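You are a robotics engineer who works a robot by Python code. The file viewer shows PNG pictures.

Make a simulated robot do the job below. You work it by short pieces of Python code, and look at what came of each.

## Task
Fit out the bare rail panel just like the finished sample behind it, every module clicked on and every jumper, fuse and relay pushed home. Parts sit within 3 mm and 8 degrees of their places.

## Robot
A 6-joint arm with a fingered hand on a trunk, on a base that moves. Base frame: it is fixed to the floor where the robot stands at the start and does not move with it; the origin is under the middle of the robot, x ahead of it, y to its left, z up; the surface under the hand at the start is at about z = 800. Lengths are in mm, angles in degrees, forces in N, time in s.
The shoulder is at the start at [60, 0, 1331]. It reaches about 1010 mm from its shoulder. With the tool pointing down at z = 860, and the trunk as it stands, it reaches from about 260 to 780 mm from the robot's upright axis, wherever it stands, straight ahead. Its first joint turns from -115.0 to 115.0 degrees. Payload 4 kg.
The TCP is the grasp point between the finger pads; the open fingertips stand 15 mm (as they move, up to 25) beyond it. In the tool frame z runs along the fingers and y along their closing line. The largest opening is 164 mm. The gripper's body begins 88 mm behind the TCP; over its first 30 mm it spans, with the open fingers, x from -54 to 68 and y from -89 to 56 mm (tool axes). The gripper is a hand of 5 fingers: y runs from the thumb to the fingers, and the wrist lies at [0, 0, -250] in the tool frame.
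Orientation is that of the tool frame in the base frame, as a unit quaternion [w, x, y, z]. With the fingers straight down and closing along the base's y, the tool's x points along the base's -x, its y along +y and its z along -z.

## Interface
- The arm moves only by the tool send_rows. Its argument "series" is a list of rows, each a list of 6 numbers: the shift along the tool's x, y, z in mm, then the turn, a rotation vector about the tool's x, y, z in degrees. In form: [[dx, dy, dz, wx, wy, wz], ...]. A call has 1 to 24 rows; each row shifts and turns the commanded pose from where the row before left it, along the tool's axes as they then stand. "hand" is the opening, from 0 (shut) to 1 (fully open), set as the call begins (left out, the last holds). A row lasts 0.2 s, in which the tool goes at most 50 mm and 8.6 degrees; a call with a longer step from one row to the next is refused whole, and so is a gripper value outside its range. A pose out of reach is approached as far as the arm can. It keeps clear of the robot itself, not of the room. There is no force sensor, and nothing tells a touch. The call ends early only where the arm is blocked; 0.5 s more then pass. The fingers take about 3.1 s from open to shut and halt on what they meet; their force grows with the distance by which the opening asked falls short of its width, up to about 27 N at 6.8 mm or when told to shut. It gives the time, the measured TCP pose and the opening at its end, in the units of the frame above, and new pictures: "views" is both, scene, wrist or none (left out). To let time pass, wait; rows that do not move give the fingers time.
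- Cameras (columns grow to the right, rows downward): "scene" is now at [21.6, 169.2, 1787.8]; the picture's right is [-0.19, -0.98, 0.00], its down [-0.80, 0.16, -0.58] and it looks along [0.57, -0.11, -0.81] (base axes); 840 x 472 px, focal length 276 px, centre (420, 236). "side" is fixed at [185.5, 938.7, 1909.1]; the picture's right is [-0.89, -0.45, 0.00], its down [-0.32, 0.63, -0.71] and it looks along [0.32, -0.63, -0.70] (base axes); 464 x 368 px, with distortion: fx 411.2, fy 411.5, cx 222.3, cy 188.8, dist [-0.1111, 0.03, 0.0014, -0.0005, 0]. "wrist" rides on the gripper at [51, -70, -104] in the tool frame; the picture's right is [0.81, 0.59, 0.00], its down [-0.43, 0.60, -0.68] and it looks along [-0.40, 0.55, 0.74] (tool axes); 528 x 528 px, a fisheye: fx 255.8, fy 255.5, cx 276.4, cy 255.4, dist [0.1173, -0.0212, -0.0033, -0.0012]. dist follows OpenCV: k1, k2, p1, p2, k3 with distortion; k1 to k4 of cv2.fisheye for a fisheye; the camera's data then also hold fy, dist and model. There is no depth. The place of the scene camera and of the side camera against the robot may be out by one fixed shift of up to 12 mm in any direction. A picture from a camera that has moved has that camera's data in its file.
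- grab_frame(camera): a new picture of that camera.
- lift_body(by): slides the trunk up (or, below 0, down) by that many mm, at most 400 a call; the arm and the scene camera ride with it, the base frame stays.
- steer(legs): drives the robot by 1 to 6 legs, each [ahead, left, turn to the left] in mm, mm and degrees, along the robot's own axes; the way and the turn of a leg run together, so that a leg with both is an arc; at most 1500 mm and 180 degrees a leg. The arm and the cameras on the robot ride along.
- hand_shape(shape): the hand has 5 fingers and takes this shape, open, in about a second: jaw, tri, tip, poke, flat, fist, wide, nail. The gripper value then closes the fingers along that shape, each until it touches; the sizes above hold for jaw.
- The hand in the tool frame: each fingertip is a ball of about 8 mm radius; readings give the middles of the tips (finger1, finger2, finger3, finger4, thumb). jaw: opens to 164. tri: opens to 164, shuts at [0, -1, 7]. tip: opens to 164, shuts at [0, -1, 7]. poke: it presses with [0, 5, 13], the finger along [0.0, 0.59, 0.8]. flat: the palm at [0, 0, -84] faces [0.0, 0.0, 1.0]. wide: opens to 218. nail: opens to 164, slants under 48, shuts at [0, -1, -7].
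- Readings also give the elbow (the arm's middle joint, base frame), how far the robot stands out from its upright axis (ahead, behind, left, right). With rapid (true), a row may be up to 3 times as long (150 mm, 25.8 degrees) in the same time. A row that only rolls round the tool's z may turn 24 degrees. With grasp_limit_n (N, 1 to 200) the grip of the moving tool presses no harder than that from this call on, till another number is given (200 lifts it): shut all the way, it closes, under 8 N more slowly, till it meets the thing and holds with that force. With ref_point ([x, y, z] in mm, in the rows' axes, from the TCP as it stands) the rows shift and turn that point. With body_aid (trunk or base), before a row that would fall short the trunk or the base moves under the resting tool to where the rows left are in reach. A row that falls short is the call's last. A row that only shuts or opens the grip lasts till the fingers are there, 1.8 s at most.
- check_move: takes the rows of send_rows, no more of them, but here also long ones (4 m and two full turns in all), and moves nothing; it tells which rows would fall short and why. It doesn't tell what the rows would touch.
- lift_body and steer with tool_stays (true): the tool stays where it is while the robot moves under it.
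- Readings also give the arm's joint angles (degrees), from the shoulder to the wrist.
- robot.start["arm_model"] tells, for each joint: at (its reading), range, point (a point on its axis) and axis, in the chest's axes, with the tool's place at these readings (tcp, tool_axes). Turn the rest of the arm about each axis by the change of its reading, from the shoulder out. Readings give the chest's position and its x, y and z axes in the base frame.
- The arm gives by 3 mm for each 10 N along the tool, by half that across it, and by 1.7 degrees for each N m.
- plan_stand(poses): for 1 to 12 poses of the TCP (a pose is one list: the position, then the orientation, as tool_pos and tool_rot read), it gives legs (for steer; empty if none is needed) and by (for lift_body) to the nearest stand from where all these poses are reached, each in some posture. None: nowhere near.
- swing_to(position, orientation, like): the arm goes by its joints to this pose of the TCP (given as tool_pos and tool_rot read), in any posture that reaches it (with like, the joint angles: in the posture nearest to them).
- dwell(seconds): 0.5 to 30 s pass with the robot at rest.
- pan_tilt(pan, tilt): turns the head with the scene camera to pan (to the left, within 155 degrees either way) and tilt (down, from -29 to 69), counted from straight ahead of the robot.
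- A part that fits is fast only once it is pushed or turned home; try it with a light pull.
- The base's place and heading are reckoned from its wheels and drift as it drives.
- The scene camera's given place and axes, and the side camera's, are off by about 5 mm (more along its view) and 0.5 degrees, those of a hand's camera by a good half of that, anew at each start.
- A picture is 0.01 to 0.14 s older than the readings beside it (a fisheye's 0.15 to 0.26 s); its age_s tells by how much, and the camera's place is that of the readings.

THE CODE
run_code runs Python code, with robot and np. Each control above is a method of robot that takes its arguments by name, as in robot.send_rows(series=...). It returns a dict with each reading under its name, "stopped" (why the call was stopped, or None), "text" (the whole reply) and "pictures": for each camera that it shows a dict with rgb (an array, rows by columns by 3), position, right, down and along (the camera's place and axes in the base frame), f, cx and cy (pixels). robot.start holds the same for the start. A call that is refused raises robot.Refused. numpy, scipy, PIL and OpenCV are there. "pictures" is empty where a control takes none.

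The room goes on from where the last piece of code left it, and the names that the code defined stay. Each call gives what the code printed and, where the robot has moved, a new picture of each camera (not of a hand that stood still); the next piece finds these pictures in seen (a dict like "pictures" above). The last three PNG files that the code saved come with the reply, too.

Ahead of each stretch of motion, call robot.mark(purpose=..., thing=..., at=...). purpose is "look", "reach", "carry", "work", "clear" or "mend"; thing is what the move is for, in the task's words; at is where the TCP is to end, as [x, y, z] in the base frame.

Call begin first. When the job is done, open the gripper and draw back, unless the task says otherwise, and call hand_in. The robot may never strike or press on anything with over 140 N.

Request:
begin()

```text
The code runs in /workdir/runs/start0.
time: 0.0
tool_pos: [398.4, -294.5, 1124.2]
tool_rot: [0.0, -0.001, 1.0, -0.001]
grip_width: 164.1
shape: jaw
fingertips: [[85.6, -27.7, 6.8], [53.1, 73.7, 6.3], [-52.7, 72.7, 7.7], [-84.8, -27.5, 7.1], [0.1, -90.0, 7.5]]
joint angles: [41.1, 19.0, 0.0, 119.6, 0.0, 41.4, -131.1]
elbow: [174.7, -101.8, 1652.3]
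trunk travel left (down, up): [-859.0, 131.0]
robot x, y, heading: [-0.1, 0.9, 0.0]
stands out: [496.0, 308.0, 308.0, 394.0]
chest position: [1.1, -0.2, 1331.6]
chest axes: [[1.0, 0.0, -0.0009], [0.0, 1.0, 0.0002], [0.0009, -0.0002, 1.0]]
head pan, tilt: [-11.2, 54.5]
at 0 s; pictures: scene, wrist, side
```

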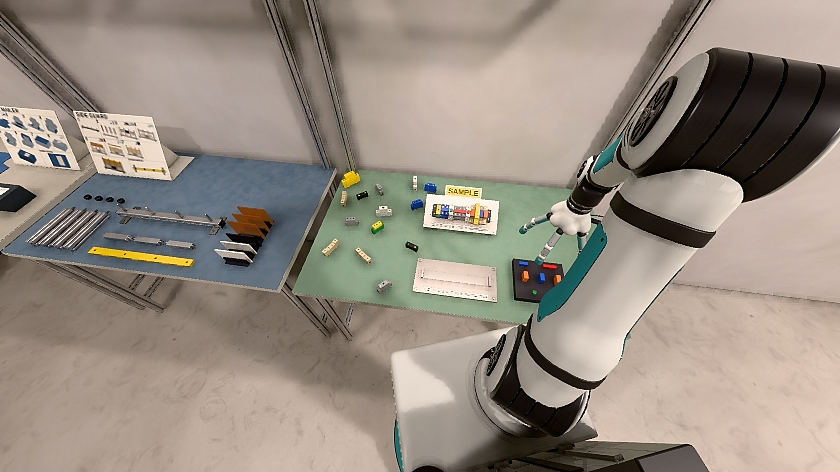

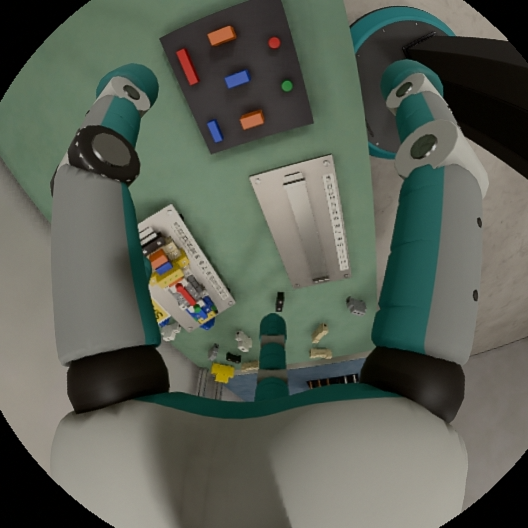

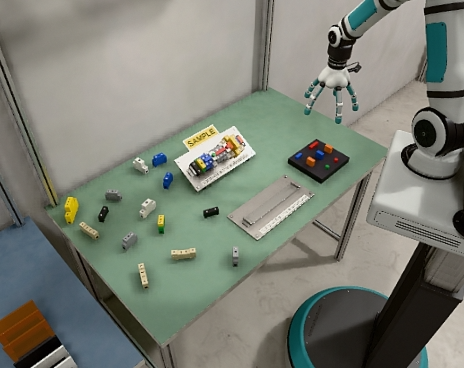

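```python
import numpy as np, cv2, json
from PIL import Image
S=robot.start
for k,v in S.items():
    if k not in('pictures',): print(k, v if k!='text' else '')
for k,p in S['pictures'].items():
    print(k,{a:(b if a!='rgb' else b.shape) for a,b in p.items()})
def crop(p,box,s,name):
    im=p['rgb'] if isinstance(p,dict) else p
    x0,y0,x1,y1=box
    c=cv2.resize(np.ascontiguousarray(im[y0:y1,x0:x1]),None,fx=s,fy=s,interpolation=cv2.INTER_CUBIC)
    Image.fromarray(c).save(name)
crop(S['pictures']['scene'],(300,160,590,320),5,'a.png')
crop(S['pictures']['side'],(40,100,380,320),4,'b.png')
crop(S['pictures']['wrist'],(120,0,400,400),3.5,'c.png')
```

```text
stopped None
text 
time 0.0
tool_pos [398.4, -294.5, 1124.2]
tool_rot [0.0, -0.001, 1.0, -0.001]
grip_width 164.1
shape jaw
fingertips [[85.6, -27.7, 6.8], [53.1, 73.7, 6.3], [-52.7, 72.7, 7.7], [-84.8, -27.5, 7.1], [0.1, -90.0, 7.5]]
joint angles [41.1, 19.0, 0.0, 119.6, 0.0, 41.4, -131.1]
elbow [174.7, -101.8, 1652.3]
trunk travel left (down, up) [-859.0, 131.0]
robot x, y, heading [-0.1, 0.9, 0.0]
stands out [496.0, 308.0, 308.0, 394.0]
chest position [1.1, -0.2, 1331.6]
chest axes [[1.0, 0.0, -0.0009], [0.0, 1.0, 0.0002], [0.0009, -0.0002, 1.0]]
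head pan, tilt [-11.2, 54.5]
arm_model {'at': [41.08, 19.03, 0.0, 119.61, -0.01, 41.35, -131.08], 'range': [[-112.0, 112.0], [-18.0, 155.0], [0.0, 0.0], [2.0, 147.0], [-164.0, 164.0], [-81.0, 81.0], [-172.0, 172.0]], 'point': [[58.9, 0.3, -99.6], [58.8, 0.3, 0.4], [84.8, -22.4, 100.5], [173.0, -99.5, 321.3], [259.6, -174.9, 250.0], [396.7, -294.3, 43.8], [396.7, -294.3, -26.2]], 'axis': [[0.0009, -0.0002, -1.0], [0.6572, 0.7537, 0.0004], [0.0, 0.0, 0.0], [0.6572, 0.7537, 0.0004], [0.4987, -0.4344, -0.7501], [0.6571, 0.7538, 0.0003], [0.0009, -0.0003, -1.0]], 'slides': [False, False, False, False, False, False, False], 'tcp': [396.9, -294.4, -206.2], 'tool_axes': [[-1.0, 0.0, -0.0009], [0.0, 1.0, -0.0003], [0.0009, -0.0003, -1.0]]}
scene {'position': array([  21.6,  169.2, 1787.8]), 'right': array([-0.1942, -0.981 ,  0.    ]), 'down': array([-0.7994,  0.1583, -0.5796]), 'along': array([ 0.5685, -0.1125, -0.8149]), 'f': 275.7, 'cx': 420.0, 'cy': 236.0, 'age_s': 0.101, 'rgb': (472, 840, 3)}
wrist {'position': array([ 348.6, -364.7, 1228.2]), 'right': array([-8.091e-01,  5.876e-01, -1.000e-04]), 'down': array([0.4329, 0.5963, 0.676 ]), 'along': array([ 0.3973,  0.5469, -0.7369]), 'f': 255.8, 'cx': 276.4, 'cy': 255.4, 'fy': 255.5, 'dist': array([ 0.1173, -0.0212, -0.0033, -0.0012]), 'model': 'fisheye', 'age_s': 0.195, 'rgb': (528, 528, 3)}
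side {'position': array([ 185.5,  938.7, 1909.1]), 'right': array([-0.8914, -0.4531,  0.    ]), 'down': array([-0.3191,  0.6277, -0.7101]), 'along': array([ 0.3218, -0.633 , -0.7041]), 'f': 411.2, 'cx': 222.3, 'cy': 188.8, 'fy': 411.5, 'dist': array([-0.1111,  0.03  ,  0.0014, -0.0005,  0.    ]), 'model': 'radial', 'age_s': 0.091, 'rgb': (368, 464, 3)}
at 0 s; pictures: a.png, b.png, c.png
```

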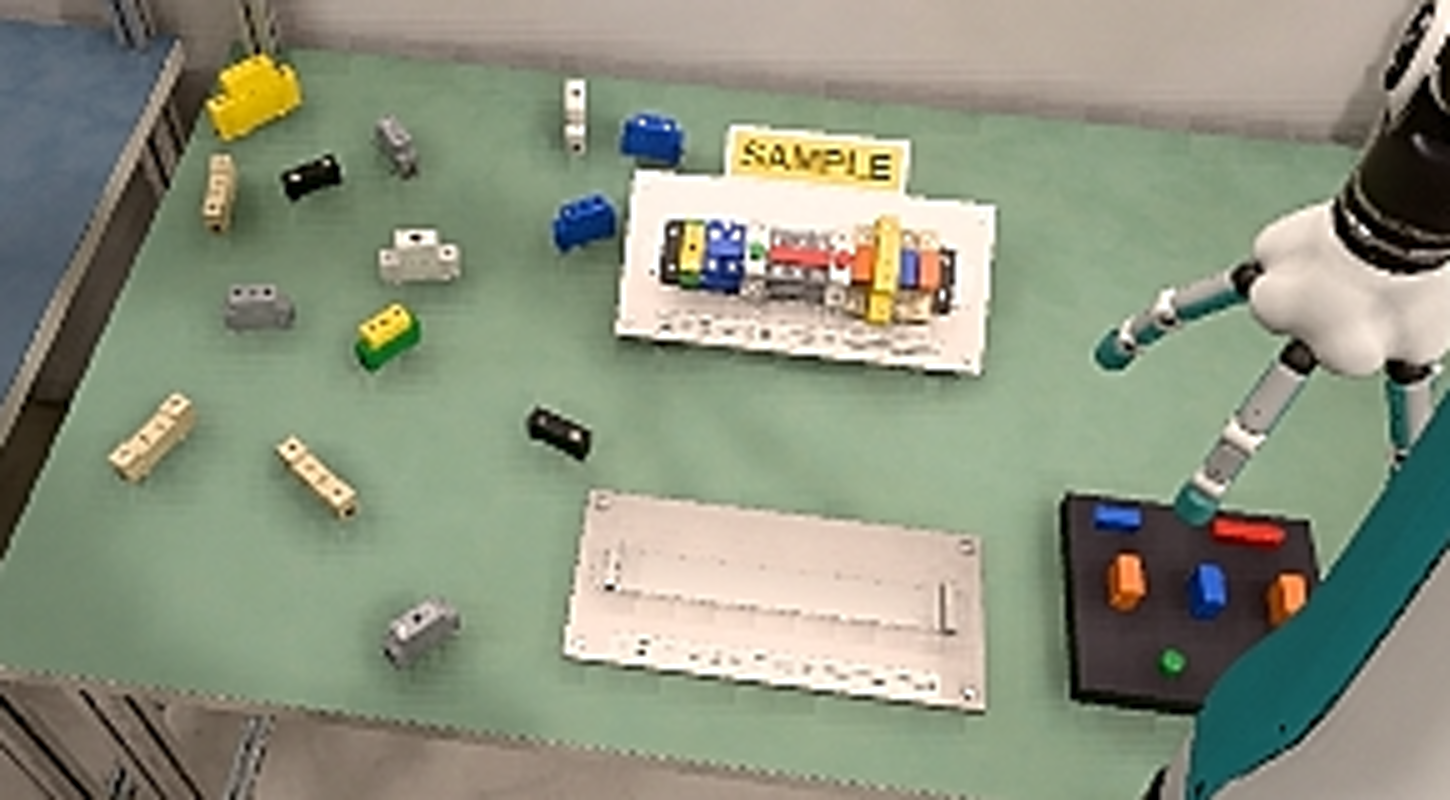

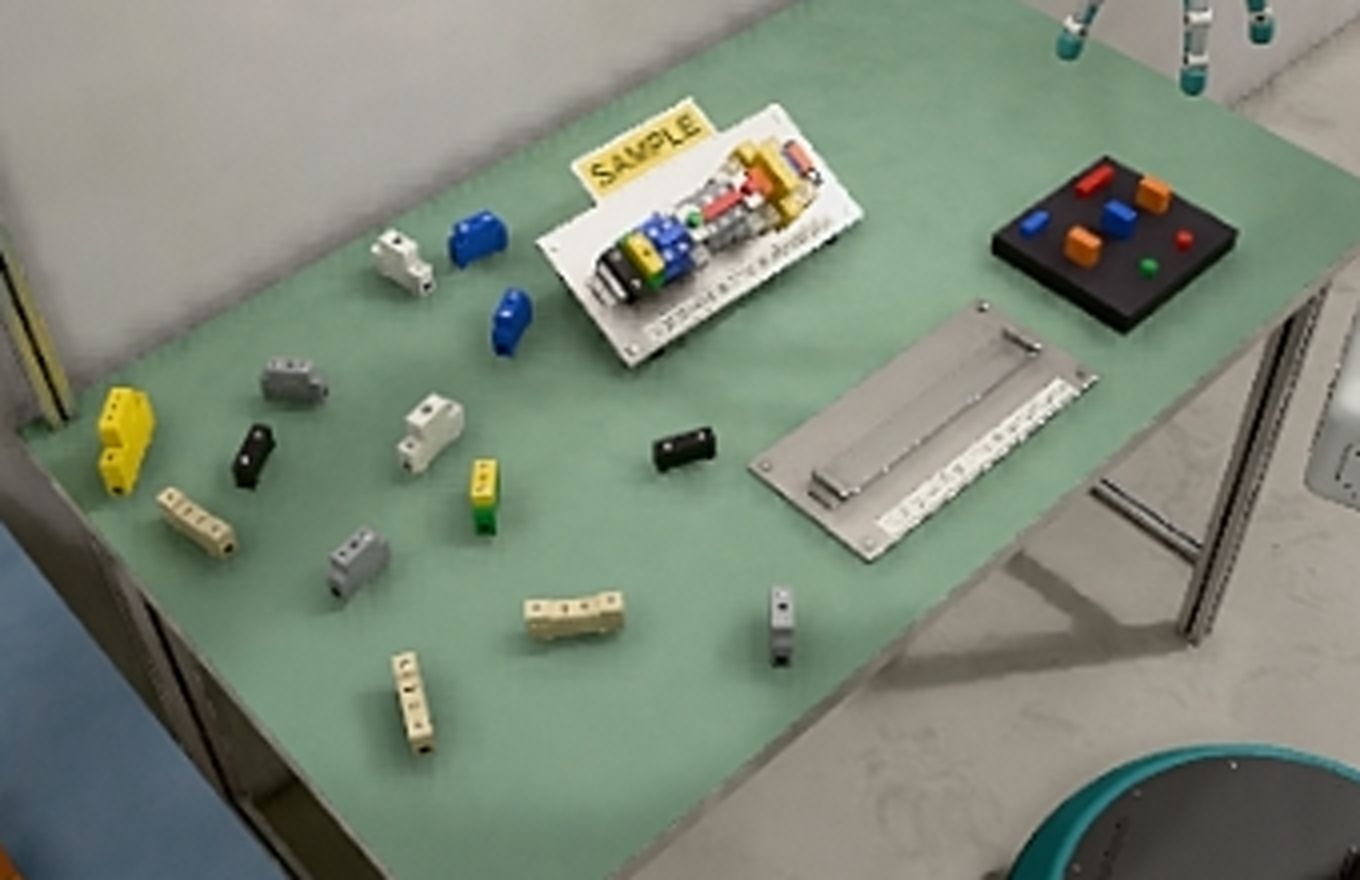

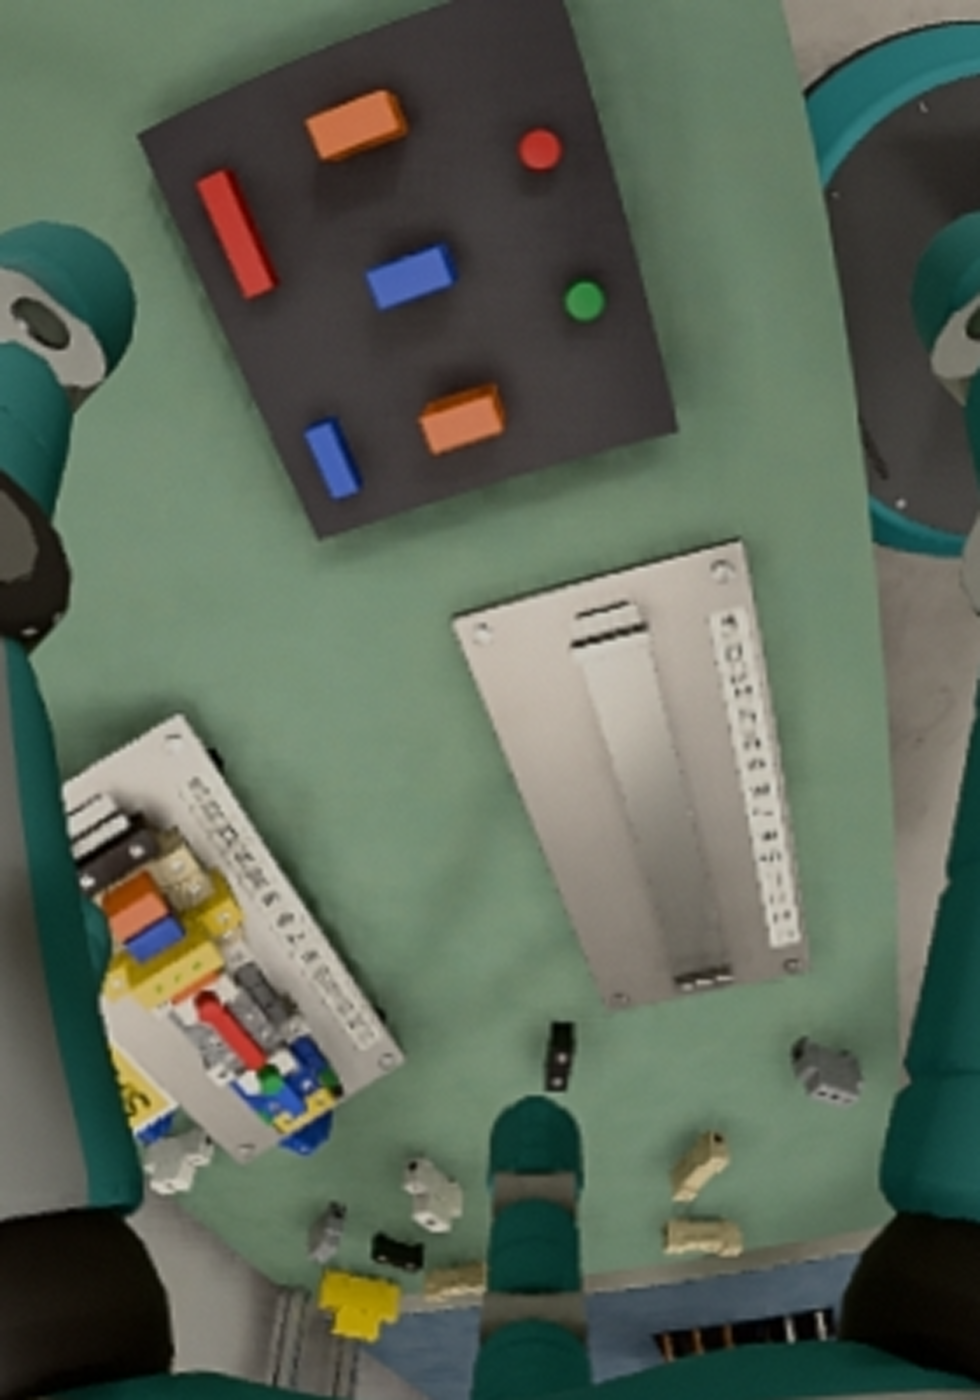

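```python
from scipy.spatial.transform import Rotation as Rot
from scipy.optimize import least_squares
def camR(p): return np.array([p['right'],p['down'],p['along']],float)
def proj(p,X):
    X=np.asarray(X,float); sh=X.shape[:-1]
    c=(X.reshape(-1,3)-p['position'])@camR(p).T
    fx=p['f']; fy=p.get('fy',fx); m=p.get('model')
    if m=='fisheye':
        r=np.hypot(c[:,0],c[:,1]); th=np.arctan2(r,c[:,2]); k=p['dist']
        td=th*(1+k[0]*th**2+k[1]*th**4+k[2]*th**6+k[3]*th**8)
        s=td/np.maximum(r,1e-9); x=c[:,0]*s; y=c[:,1]*s
    else:
        x=c[:,0]/c[:,2]; y=c[:,1]/c[:,2]
        if m=='radial':
            k1,k2,p1,p2,k3=p['dist']; r2=x*x+y*y; g=1+k1*r2+k2*r2**2+k3*r2**3
            x,y=x*g+2*p1*x*y+p2*(r2+2*x*x), y*g+p1*(r2+2*y*y)+2*p2*x*y
    return np.stack([fx*x+p['cx'],fy*y+p['cy']],-1).reshape(sh+(2,))
def ray(p,uv):
    fx=p['f']; fy=p.get('fy',fx); m=p.get('model')
    x=(uv[0]-p['cx'])/fx; y=(uv[1]-p['cy'])/fy
    if m=='fisheye':
        td=np.hypot(x,y); th=td; k=p['dist']
        for i in range(30):
            th-= (th*(1+k[0]*th**2+k[1]*th**4+k[2]*th**6+k[3]*th**8)-td)/(1+3*k[0]*th**2+5*k[1]*th**4+7*k[2]*th**6+9*k[3]*th**8)
        d=np.array([np.sin(th)*x/max(td,1e-9),np.sin(th)*y/max(td,1e-9),np.cos(th)])
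    else:
        if m=='radial':
            q=cv2.undistortPoints(np.array([[[x,y]]],float),np.eye(3),np.array(p['dist'],float))[0,0]; x,y=q
        d=np.array([x,y,1.]); d/=np.linalg.norm(d)
    return camR(p).T@d
def onz(p,uv,z):
    d=ray(p,uv); return p['position']+d*(z-p['position'][2])/d[2]
def tri(obs):
    A=np.zeros((3,3)); b=np.zeros(3)
    for p,uv in obs:
        d=ray(p,uv); M=np.eye(3)-np.outer(d,d); A+=M; b+=M@p['position']
    X=np.linalg.solve(A,b)
    return X,[np.round(proj(p,X)-uv,2) for p,uv in obs]
def avg(cam,n=8):
    ps=[robot.grab_frame(camera=cam)['pictures'][cam] for i in range(n)]
    p=dict(ps[-1]); p['rgb']=np.mean([q['rgb'].astype(float) for q in ps],0).round().astype(np.uint8); p['sd']=np.std([q['rgb'].astype(float) for q in ps],0).mean()
    return p
def rect(p,xr,yr,z,s,name=None,grid=50,gain=1.0):
    # top view: up = +x, left = +y
    xs=np.arange(xr[1],xr[0],-1/s); ys=np.arange(yr[1],yr[0],-1/s)
    X=np.stack([np.repeat(xs[:,None],len(ys),1),np.repeat(ys[None],len(xs),0),np.full((len(xs),len(ys)),z)],-1)
    uv=proj(p,X).astype(np.float32)
    im=cv2.remap(p['rgb'],uv[...,0],uv[...,1],cv2.INTER_CUBIC)
    im=np.clip(im*gain,0,255).astype(np.uint8)
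    if grid:
        ov=im.copy()
        for x in np.arange(np.ceil(xr[0]/grid)*grid,xr[1],grid):
            r=int(round((xr[1]-x)*s)); cv2.line(ov,(0,r),(im.shape[1],r),(255,0,255),1); cv2.putText(im,str(int(x)),(2,r-2),0,0.45,(255,0,255),1);cv2.putText(ov,str(int(x)),(2,r-2),0,0.45,(255,0,255),1)
        for y in np.arange(np.ceil(yr[0]/grid)*grid,yr[1],grid):
            c=int(round((yr[1]-y)*s)); cv2.line(ov,(c,0),(c,im.shape[0]),(255,0,255),1); cv2.putText(im,str(int(y)),(c+2,12),0,0.45,(255,0,255),1);cv2.putText(ov,str(int(y)),(c+2,12),0,0.45,(255,0,255),1)
        im=cv2.addWeighted(im,0.65,ov,0.35,0)
    if name: Image.fromarray(im).save(name)
    return im
sc0=avg('scene'); sd0=avg('side'); wr0=avg('wrist')
print(sc0['sd'],sd0['sd'],wr0['sd'], sc0['position'], wr0['position'])
rect(sc0,(280,950),(-450,600),800,1.4,'a.png'); rect(sd0,(280,950),(-450,600),800,1.4,'b.png'); rect(wr0,(280,950),(-450,600),800,1.4,'c.png');
```

```text
0.7038369164826102 0.6896979520628992 3.186586329125866 [  21.6  169.2 1787.8] [ 348.6 -364.7 1228.2]
at 0 s; pictures: a.png, b.png, c.png
```

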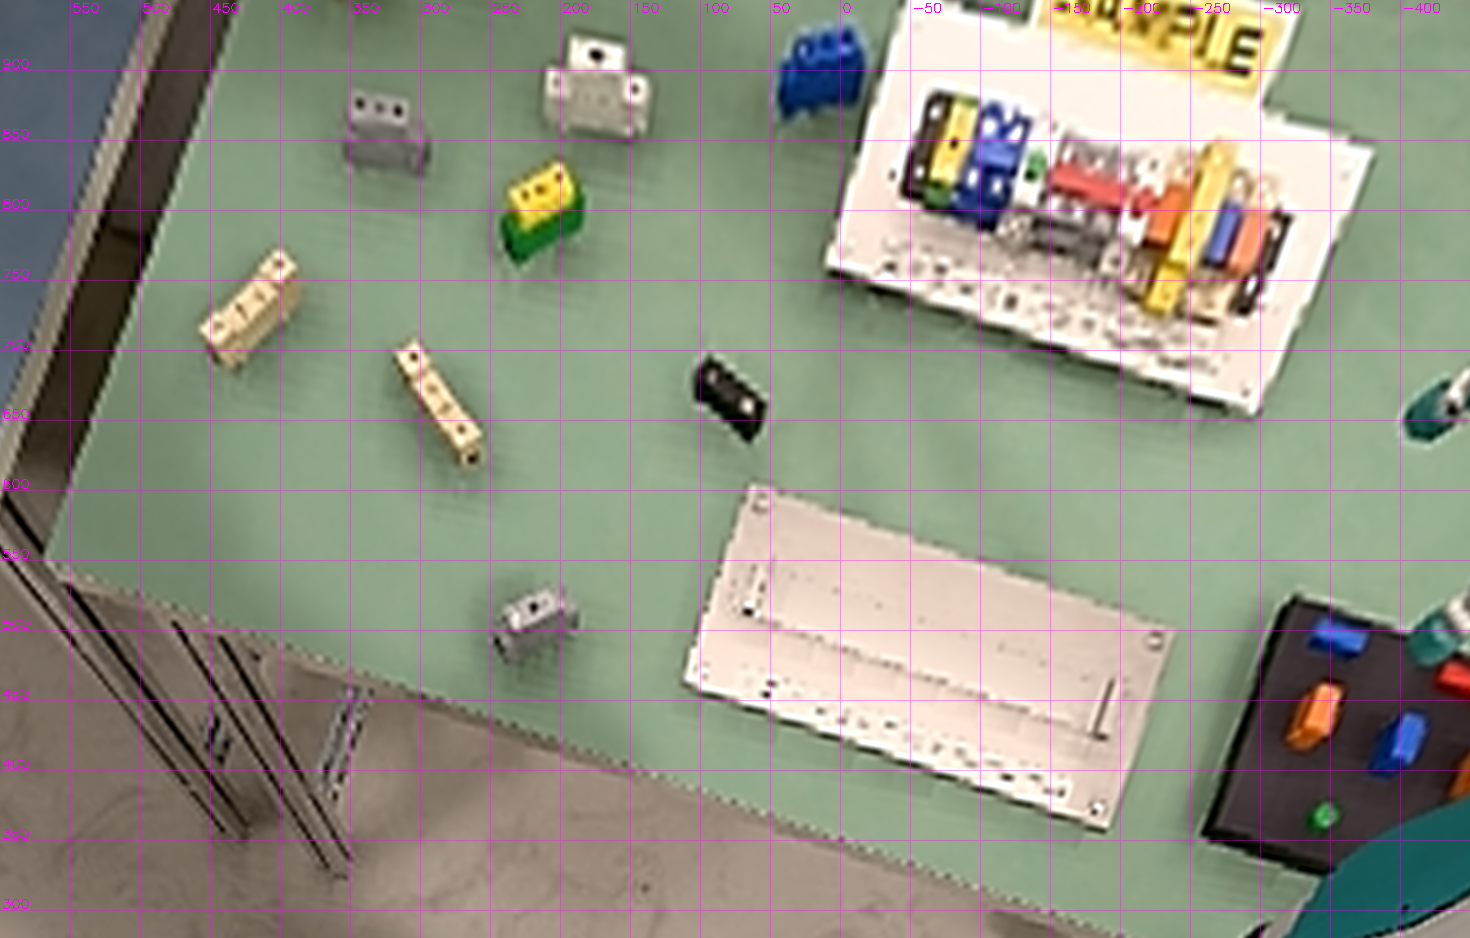

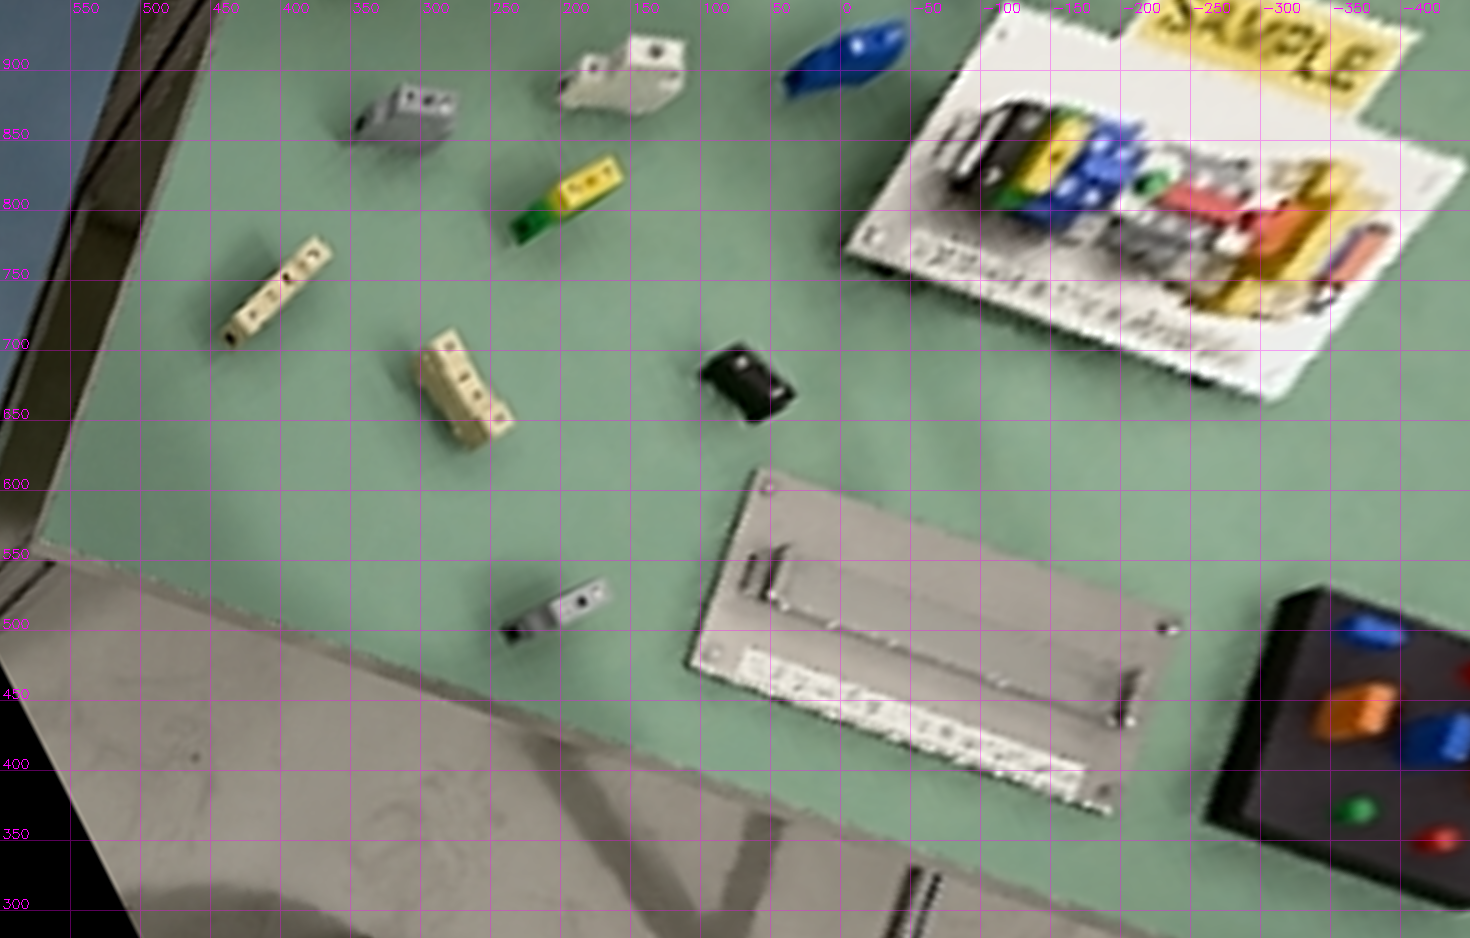

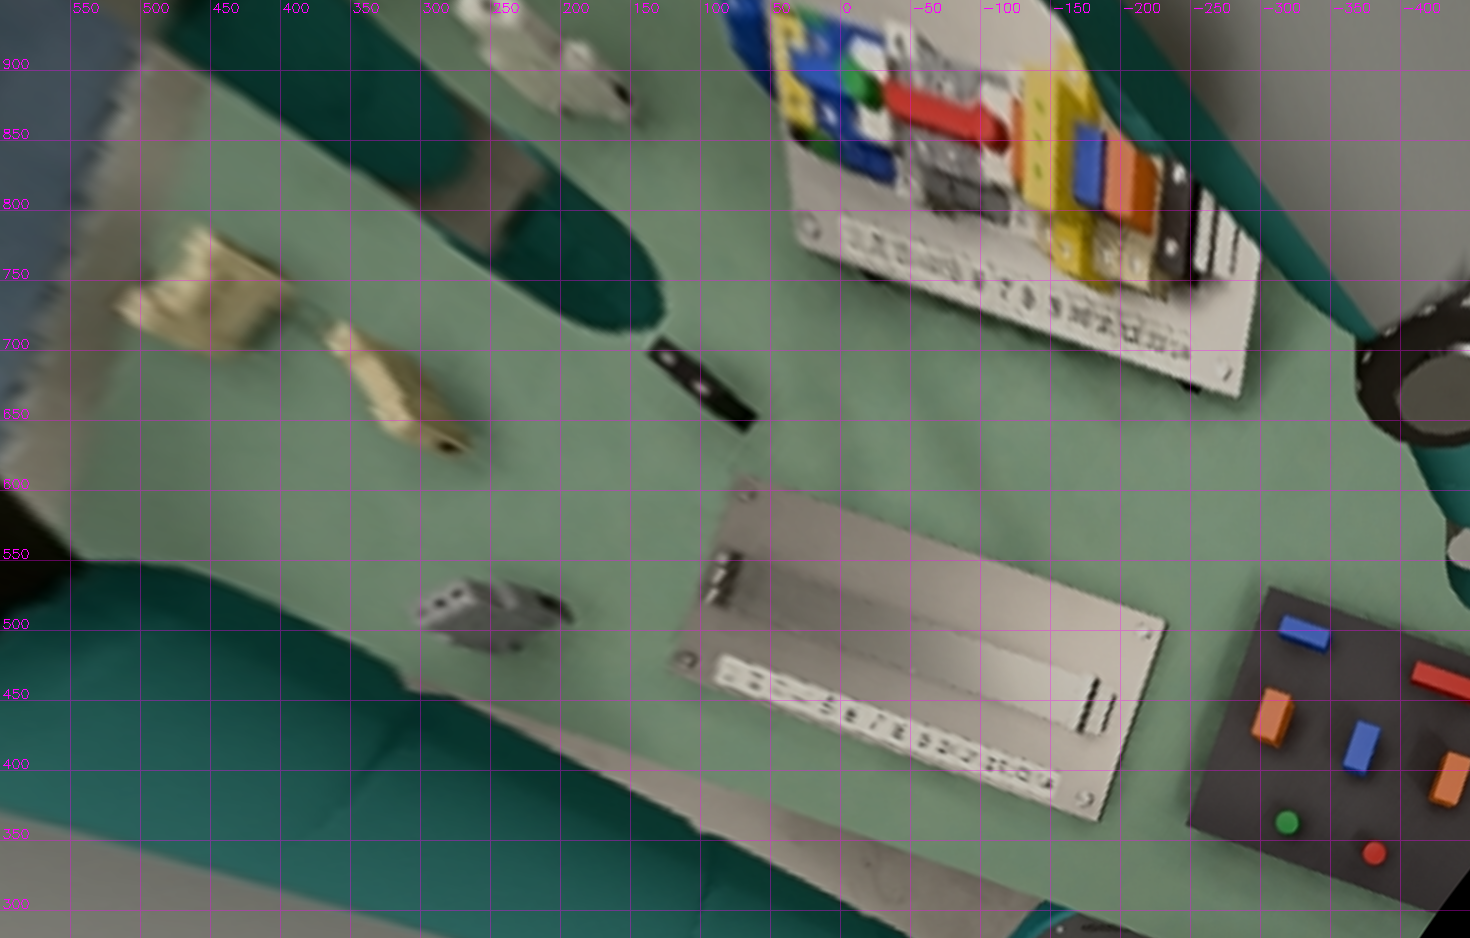

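```python
rect(sc0,(200,1300),(-750,650),800,1.0,'a.png',100); rect(sd0,(200,1300),(-750,650),800,1.0,'b.png',100); crop(sd0,(0,0,464,368),3,'c.png')
import inspect
print([a for a in dir(robot) if not a.startswith('_')])
for P in ([520,40,850],[1100,350,850],[1050,150,850],[700,400,850],[420,-400,850],[1080,0,850]):
    r=robot.plan_stand(poses=[P+[0,0,1,0]]); print(P,r['text'])
```

```text
['Refused', 'start']
[520, 40, 850] legs: []
by: 0.0
[1100, 350, 850] legs: [[375.0, 225.0, 0.0]]
by: -200.0
[1050, 150, 850] legs: [[375.0, 150.0, 0.0]]
by: -200.0
[700, 400, 850] legs: [[150.0, 150.0, 0.0]]
by: 0.0
[420, -400, 850] legs: []
by: 0.0
[1080, 0, 850] legs: [[375.0, 75.0, 0.0], [0.0, 0.0, -15.0]]
by: -200.0
at 0 s; pictures: scene, wrist, side, a.png, b.png, c.png
```

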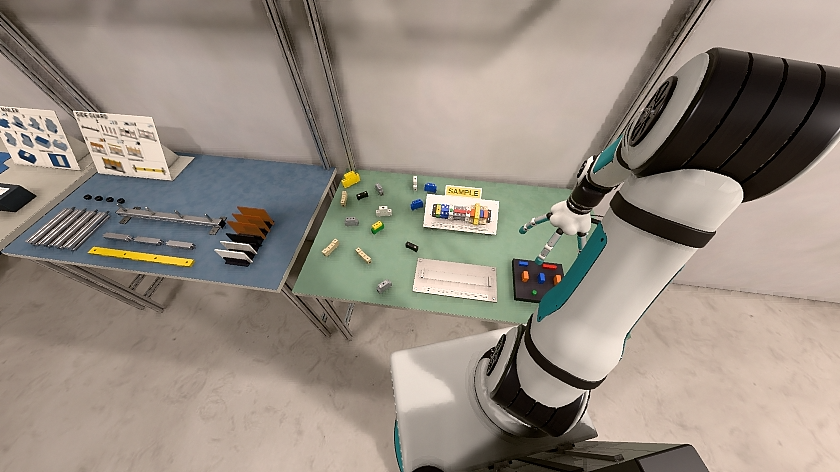

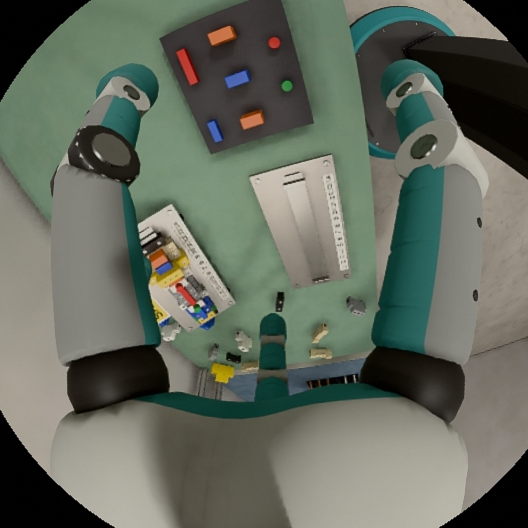

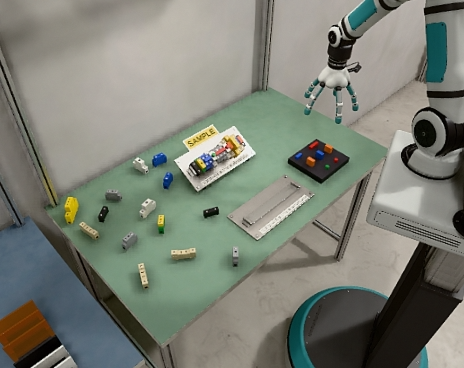

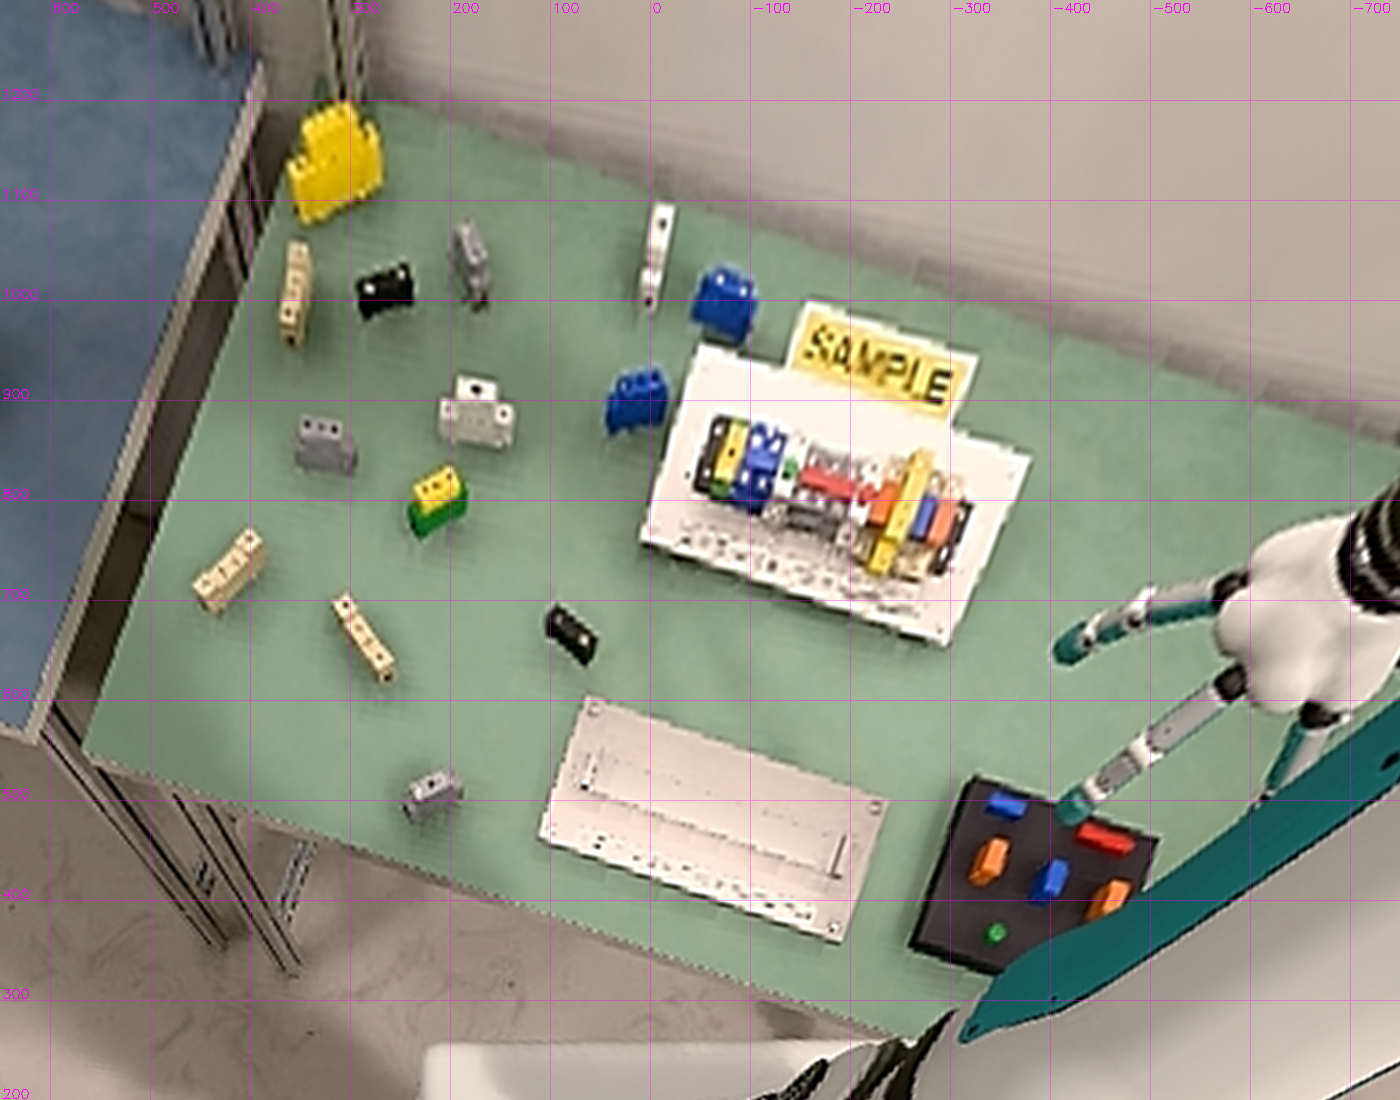

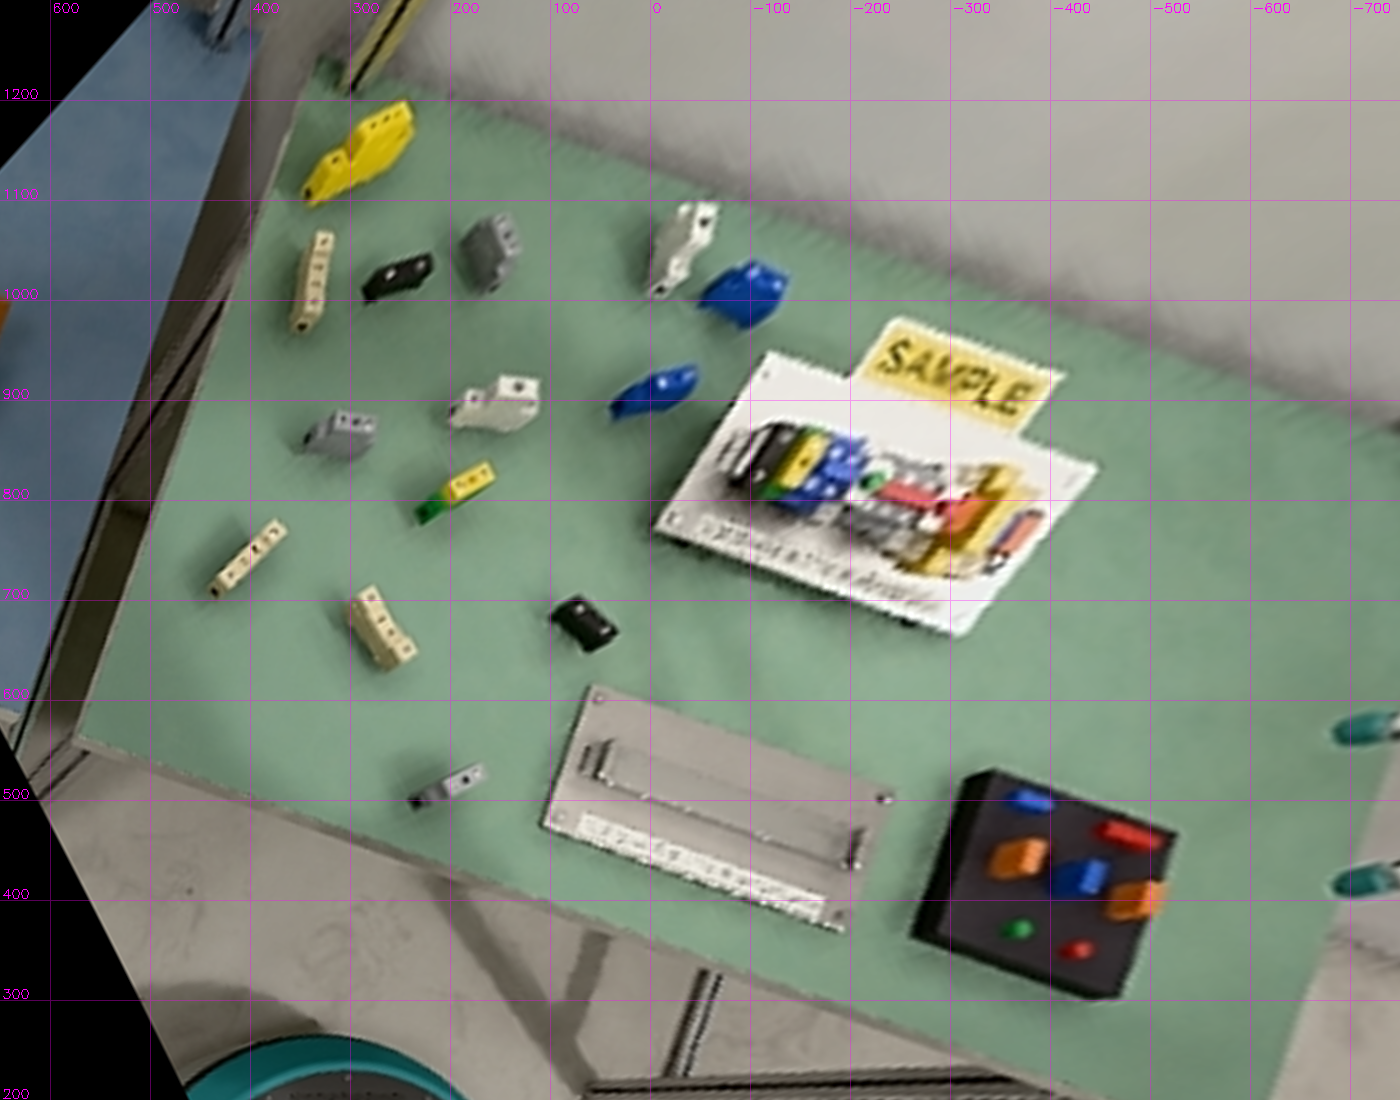

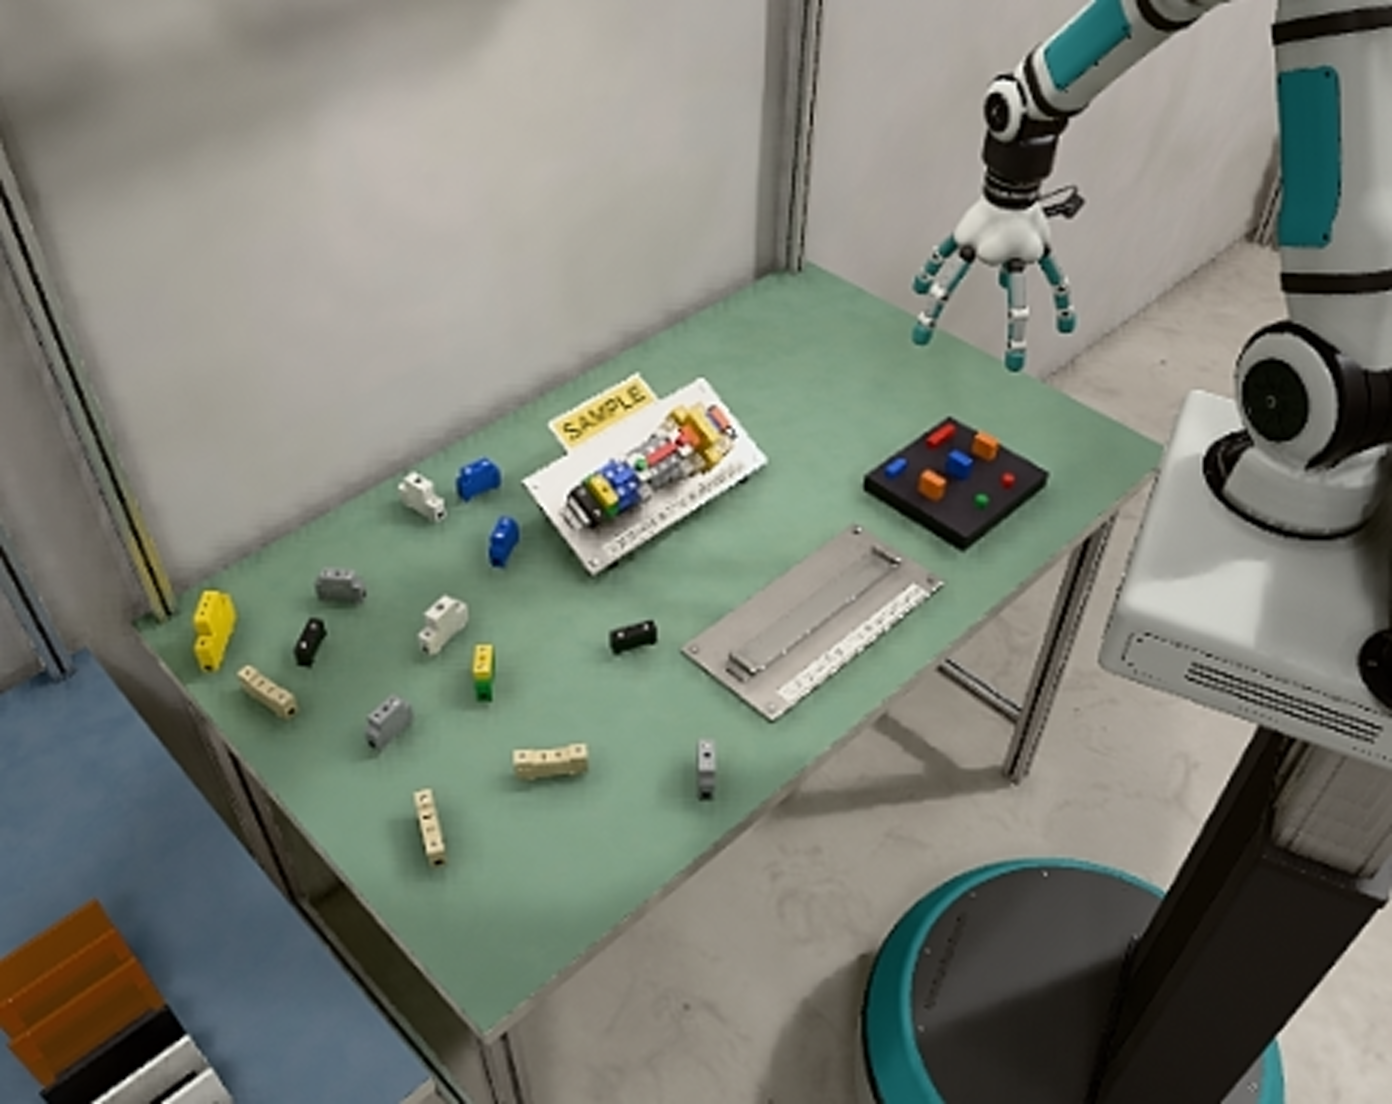

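```python
crop(sc0,(260,260,420,400),7,'a.png'); crop(sc0,(370,300,720,472),4,'b.png'); crop(sd0,(260,110,464,368),4.5,'c.png')
TH=np.radians(-19.5); 
def uvw(X): 
    X=np.asarray(X,float); return np.array([X[0]*np.cos(TH)+X[1]*np.sin(TH),-X[0]*np.sin(TH)+X[1]*np.cos(TH),*X[2:]])
# platform front-left top corner
print(tri([(sc0,(392,353)),(sd0,(1118/3,612/3))]))
for nm,p,q in [('leg R foot',sd0,(1015/3,778/3)),('leg L foot',sc0,(349,339)),('leg blue foot',sc0,(329,335))]:
    print(nm,onz(p,q,0),uvw(onz(p,q,0)))
for nm,p,q in [('tab FL',sd0,(493/3,1037/3)),('tab FL',sc0,(291,292)),('tab BL',sd0,(137/3,624/3)),('tab BR',sd0,(810/3,263/3))]:
    print(nm,onz(p,q,800),uvw(onz(p,q,800)))
```

```text
(array([ 161.199152  ,  197.83975395, 1211.48998615]), [array([ 0.11, -2.35]), array([1.51, 1.09])])
leg R foot [ 212.97102381 -569.89761469    0.        ] [ 390.99105629 -466.11794871    0.        ]
leg L foot [576.01769686 514.60294594   0.        ] [371.20018753 677.36474654   0.        ]
leg blue foot [625.46257912 637.79241219   0.        ] [376.68749625 809.99328954   0.        ]
tab FL [554.59346363 570.79635146 800.        ] [332.24707216 723.1834261  800.        ]
tab FL [547.99345315 570.26441352 800.        ] [326.20319298 720.47887055 800.        ]
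tab BL [1233.82125051  330.16868754  800.        ] [1052.83853072  723.08870043  800.        ]
tab BR [ 808.60987639 -829.81162315  800.        ] [1039.22603127 -512.29534259  800.        ]
at 0 s; pictures: a.png, b.png, c.png
```

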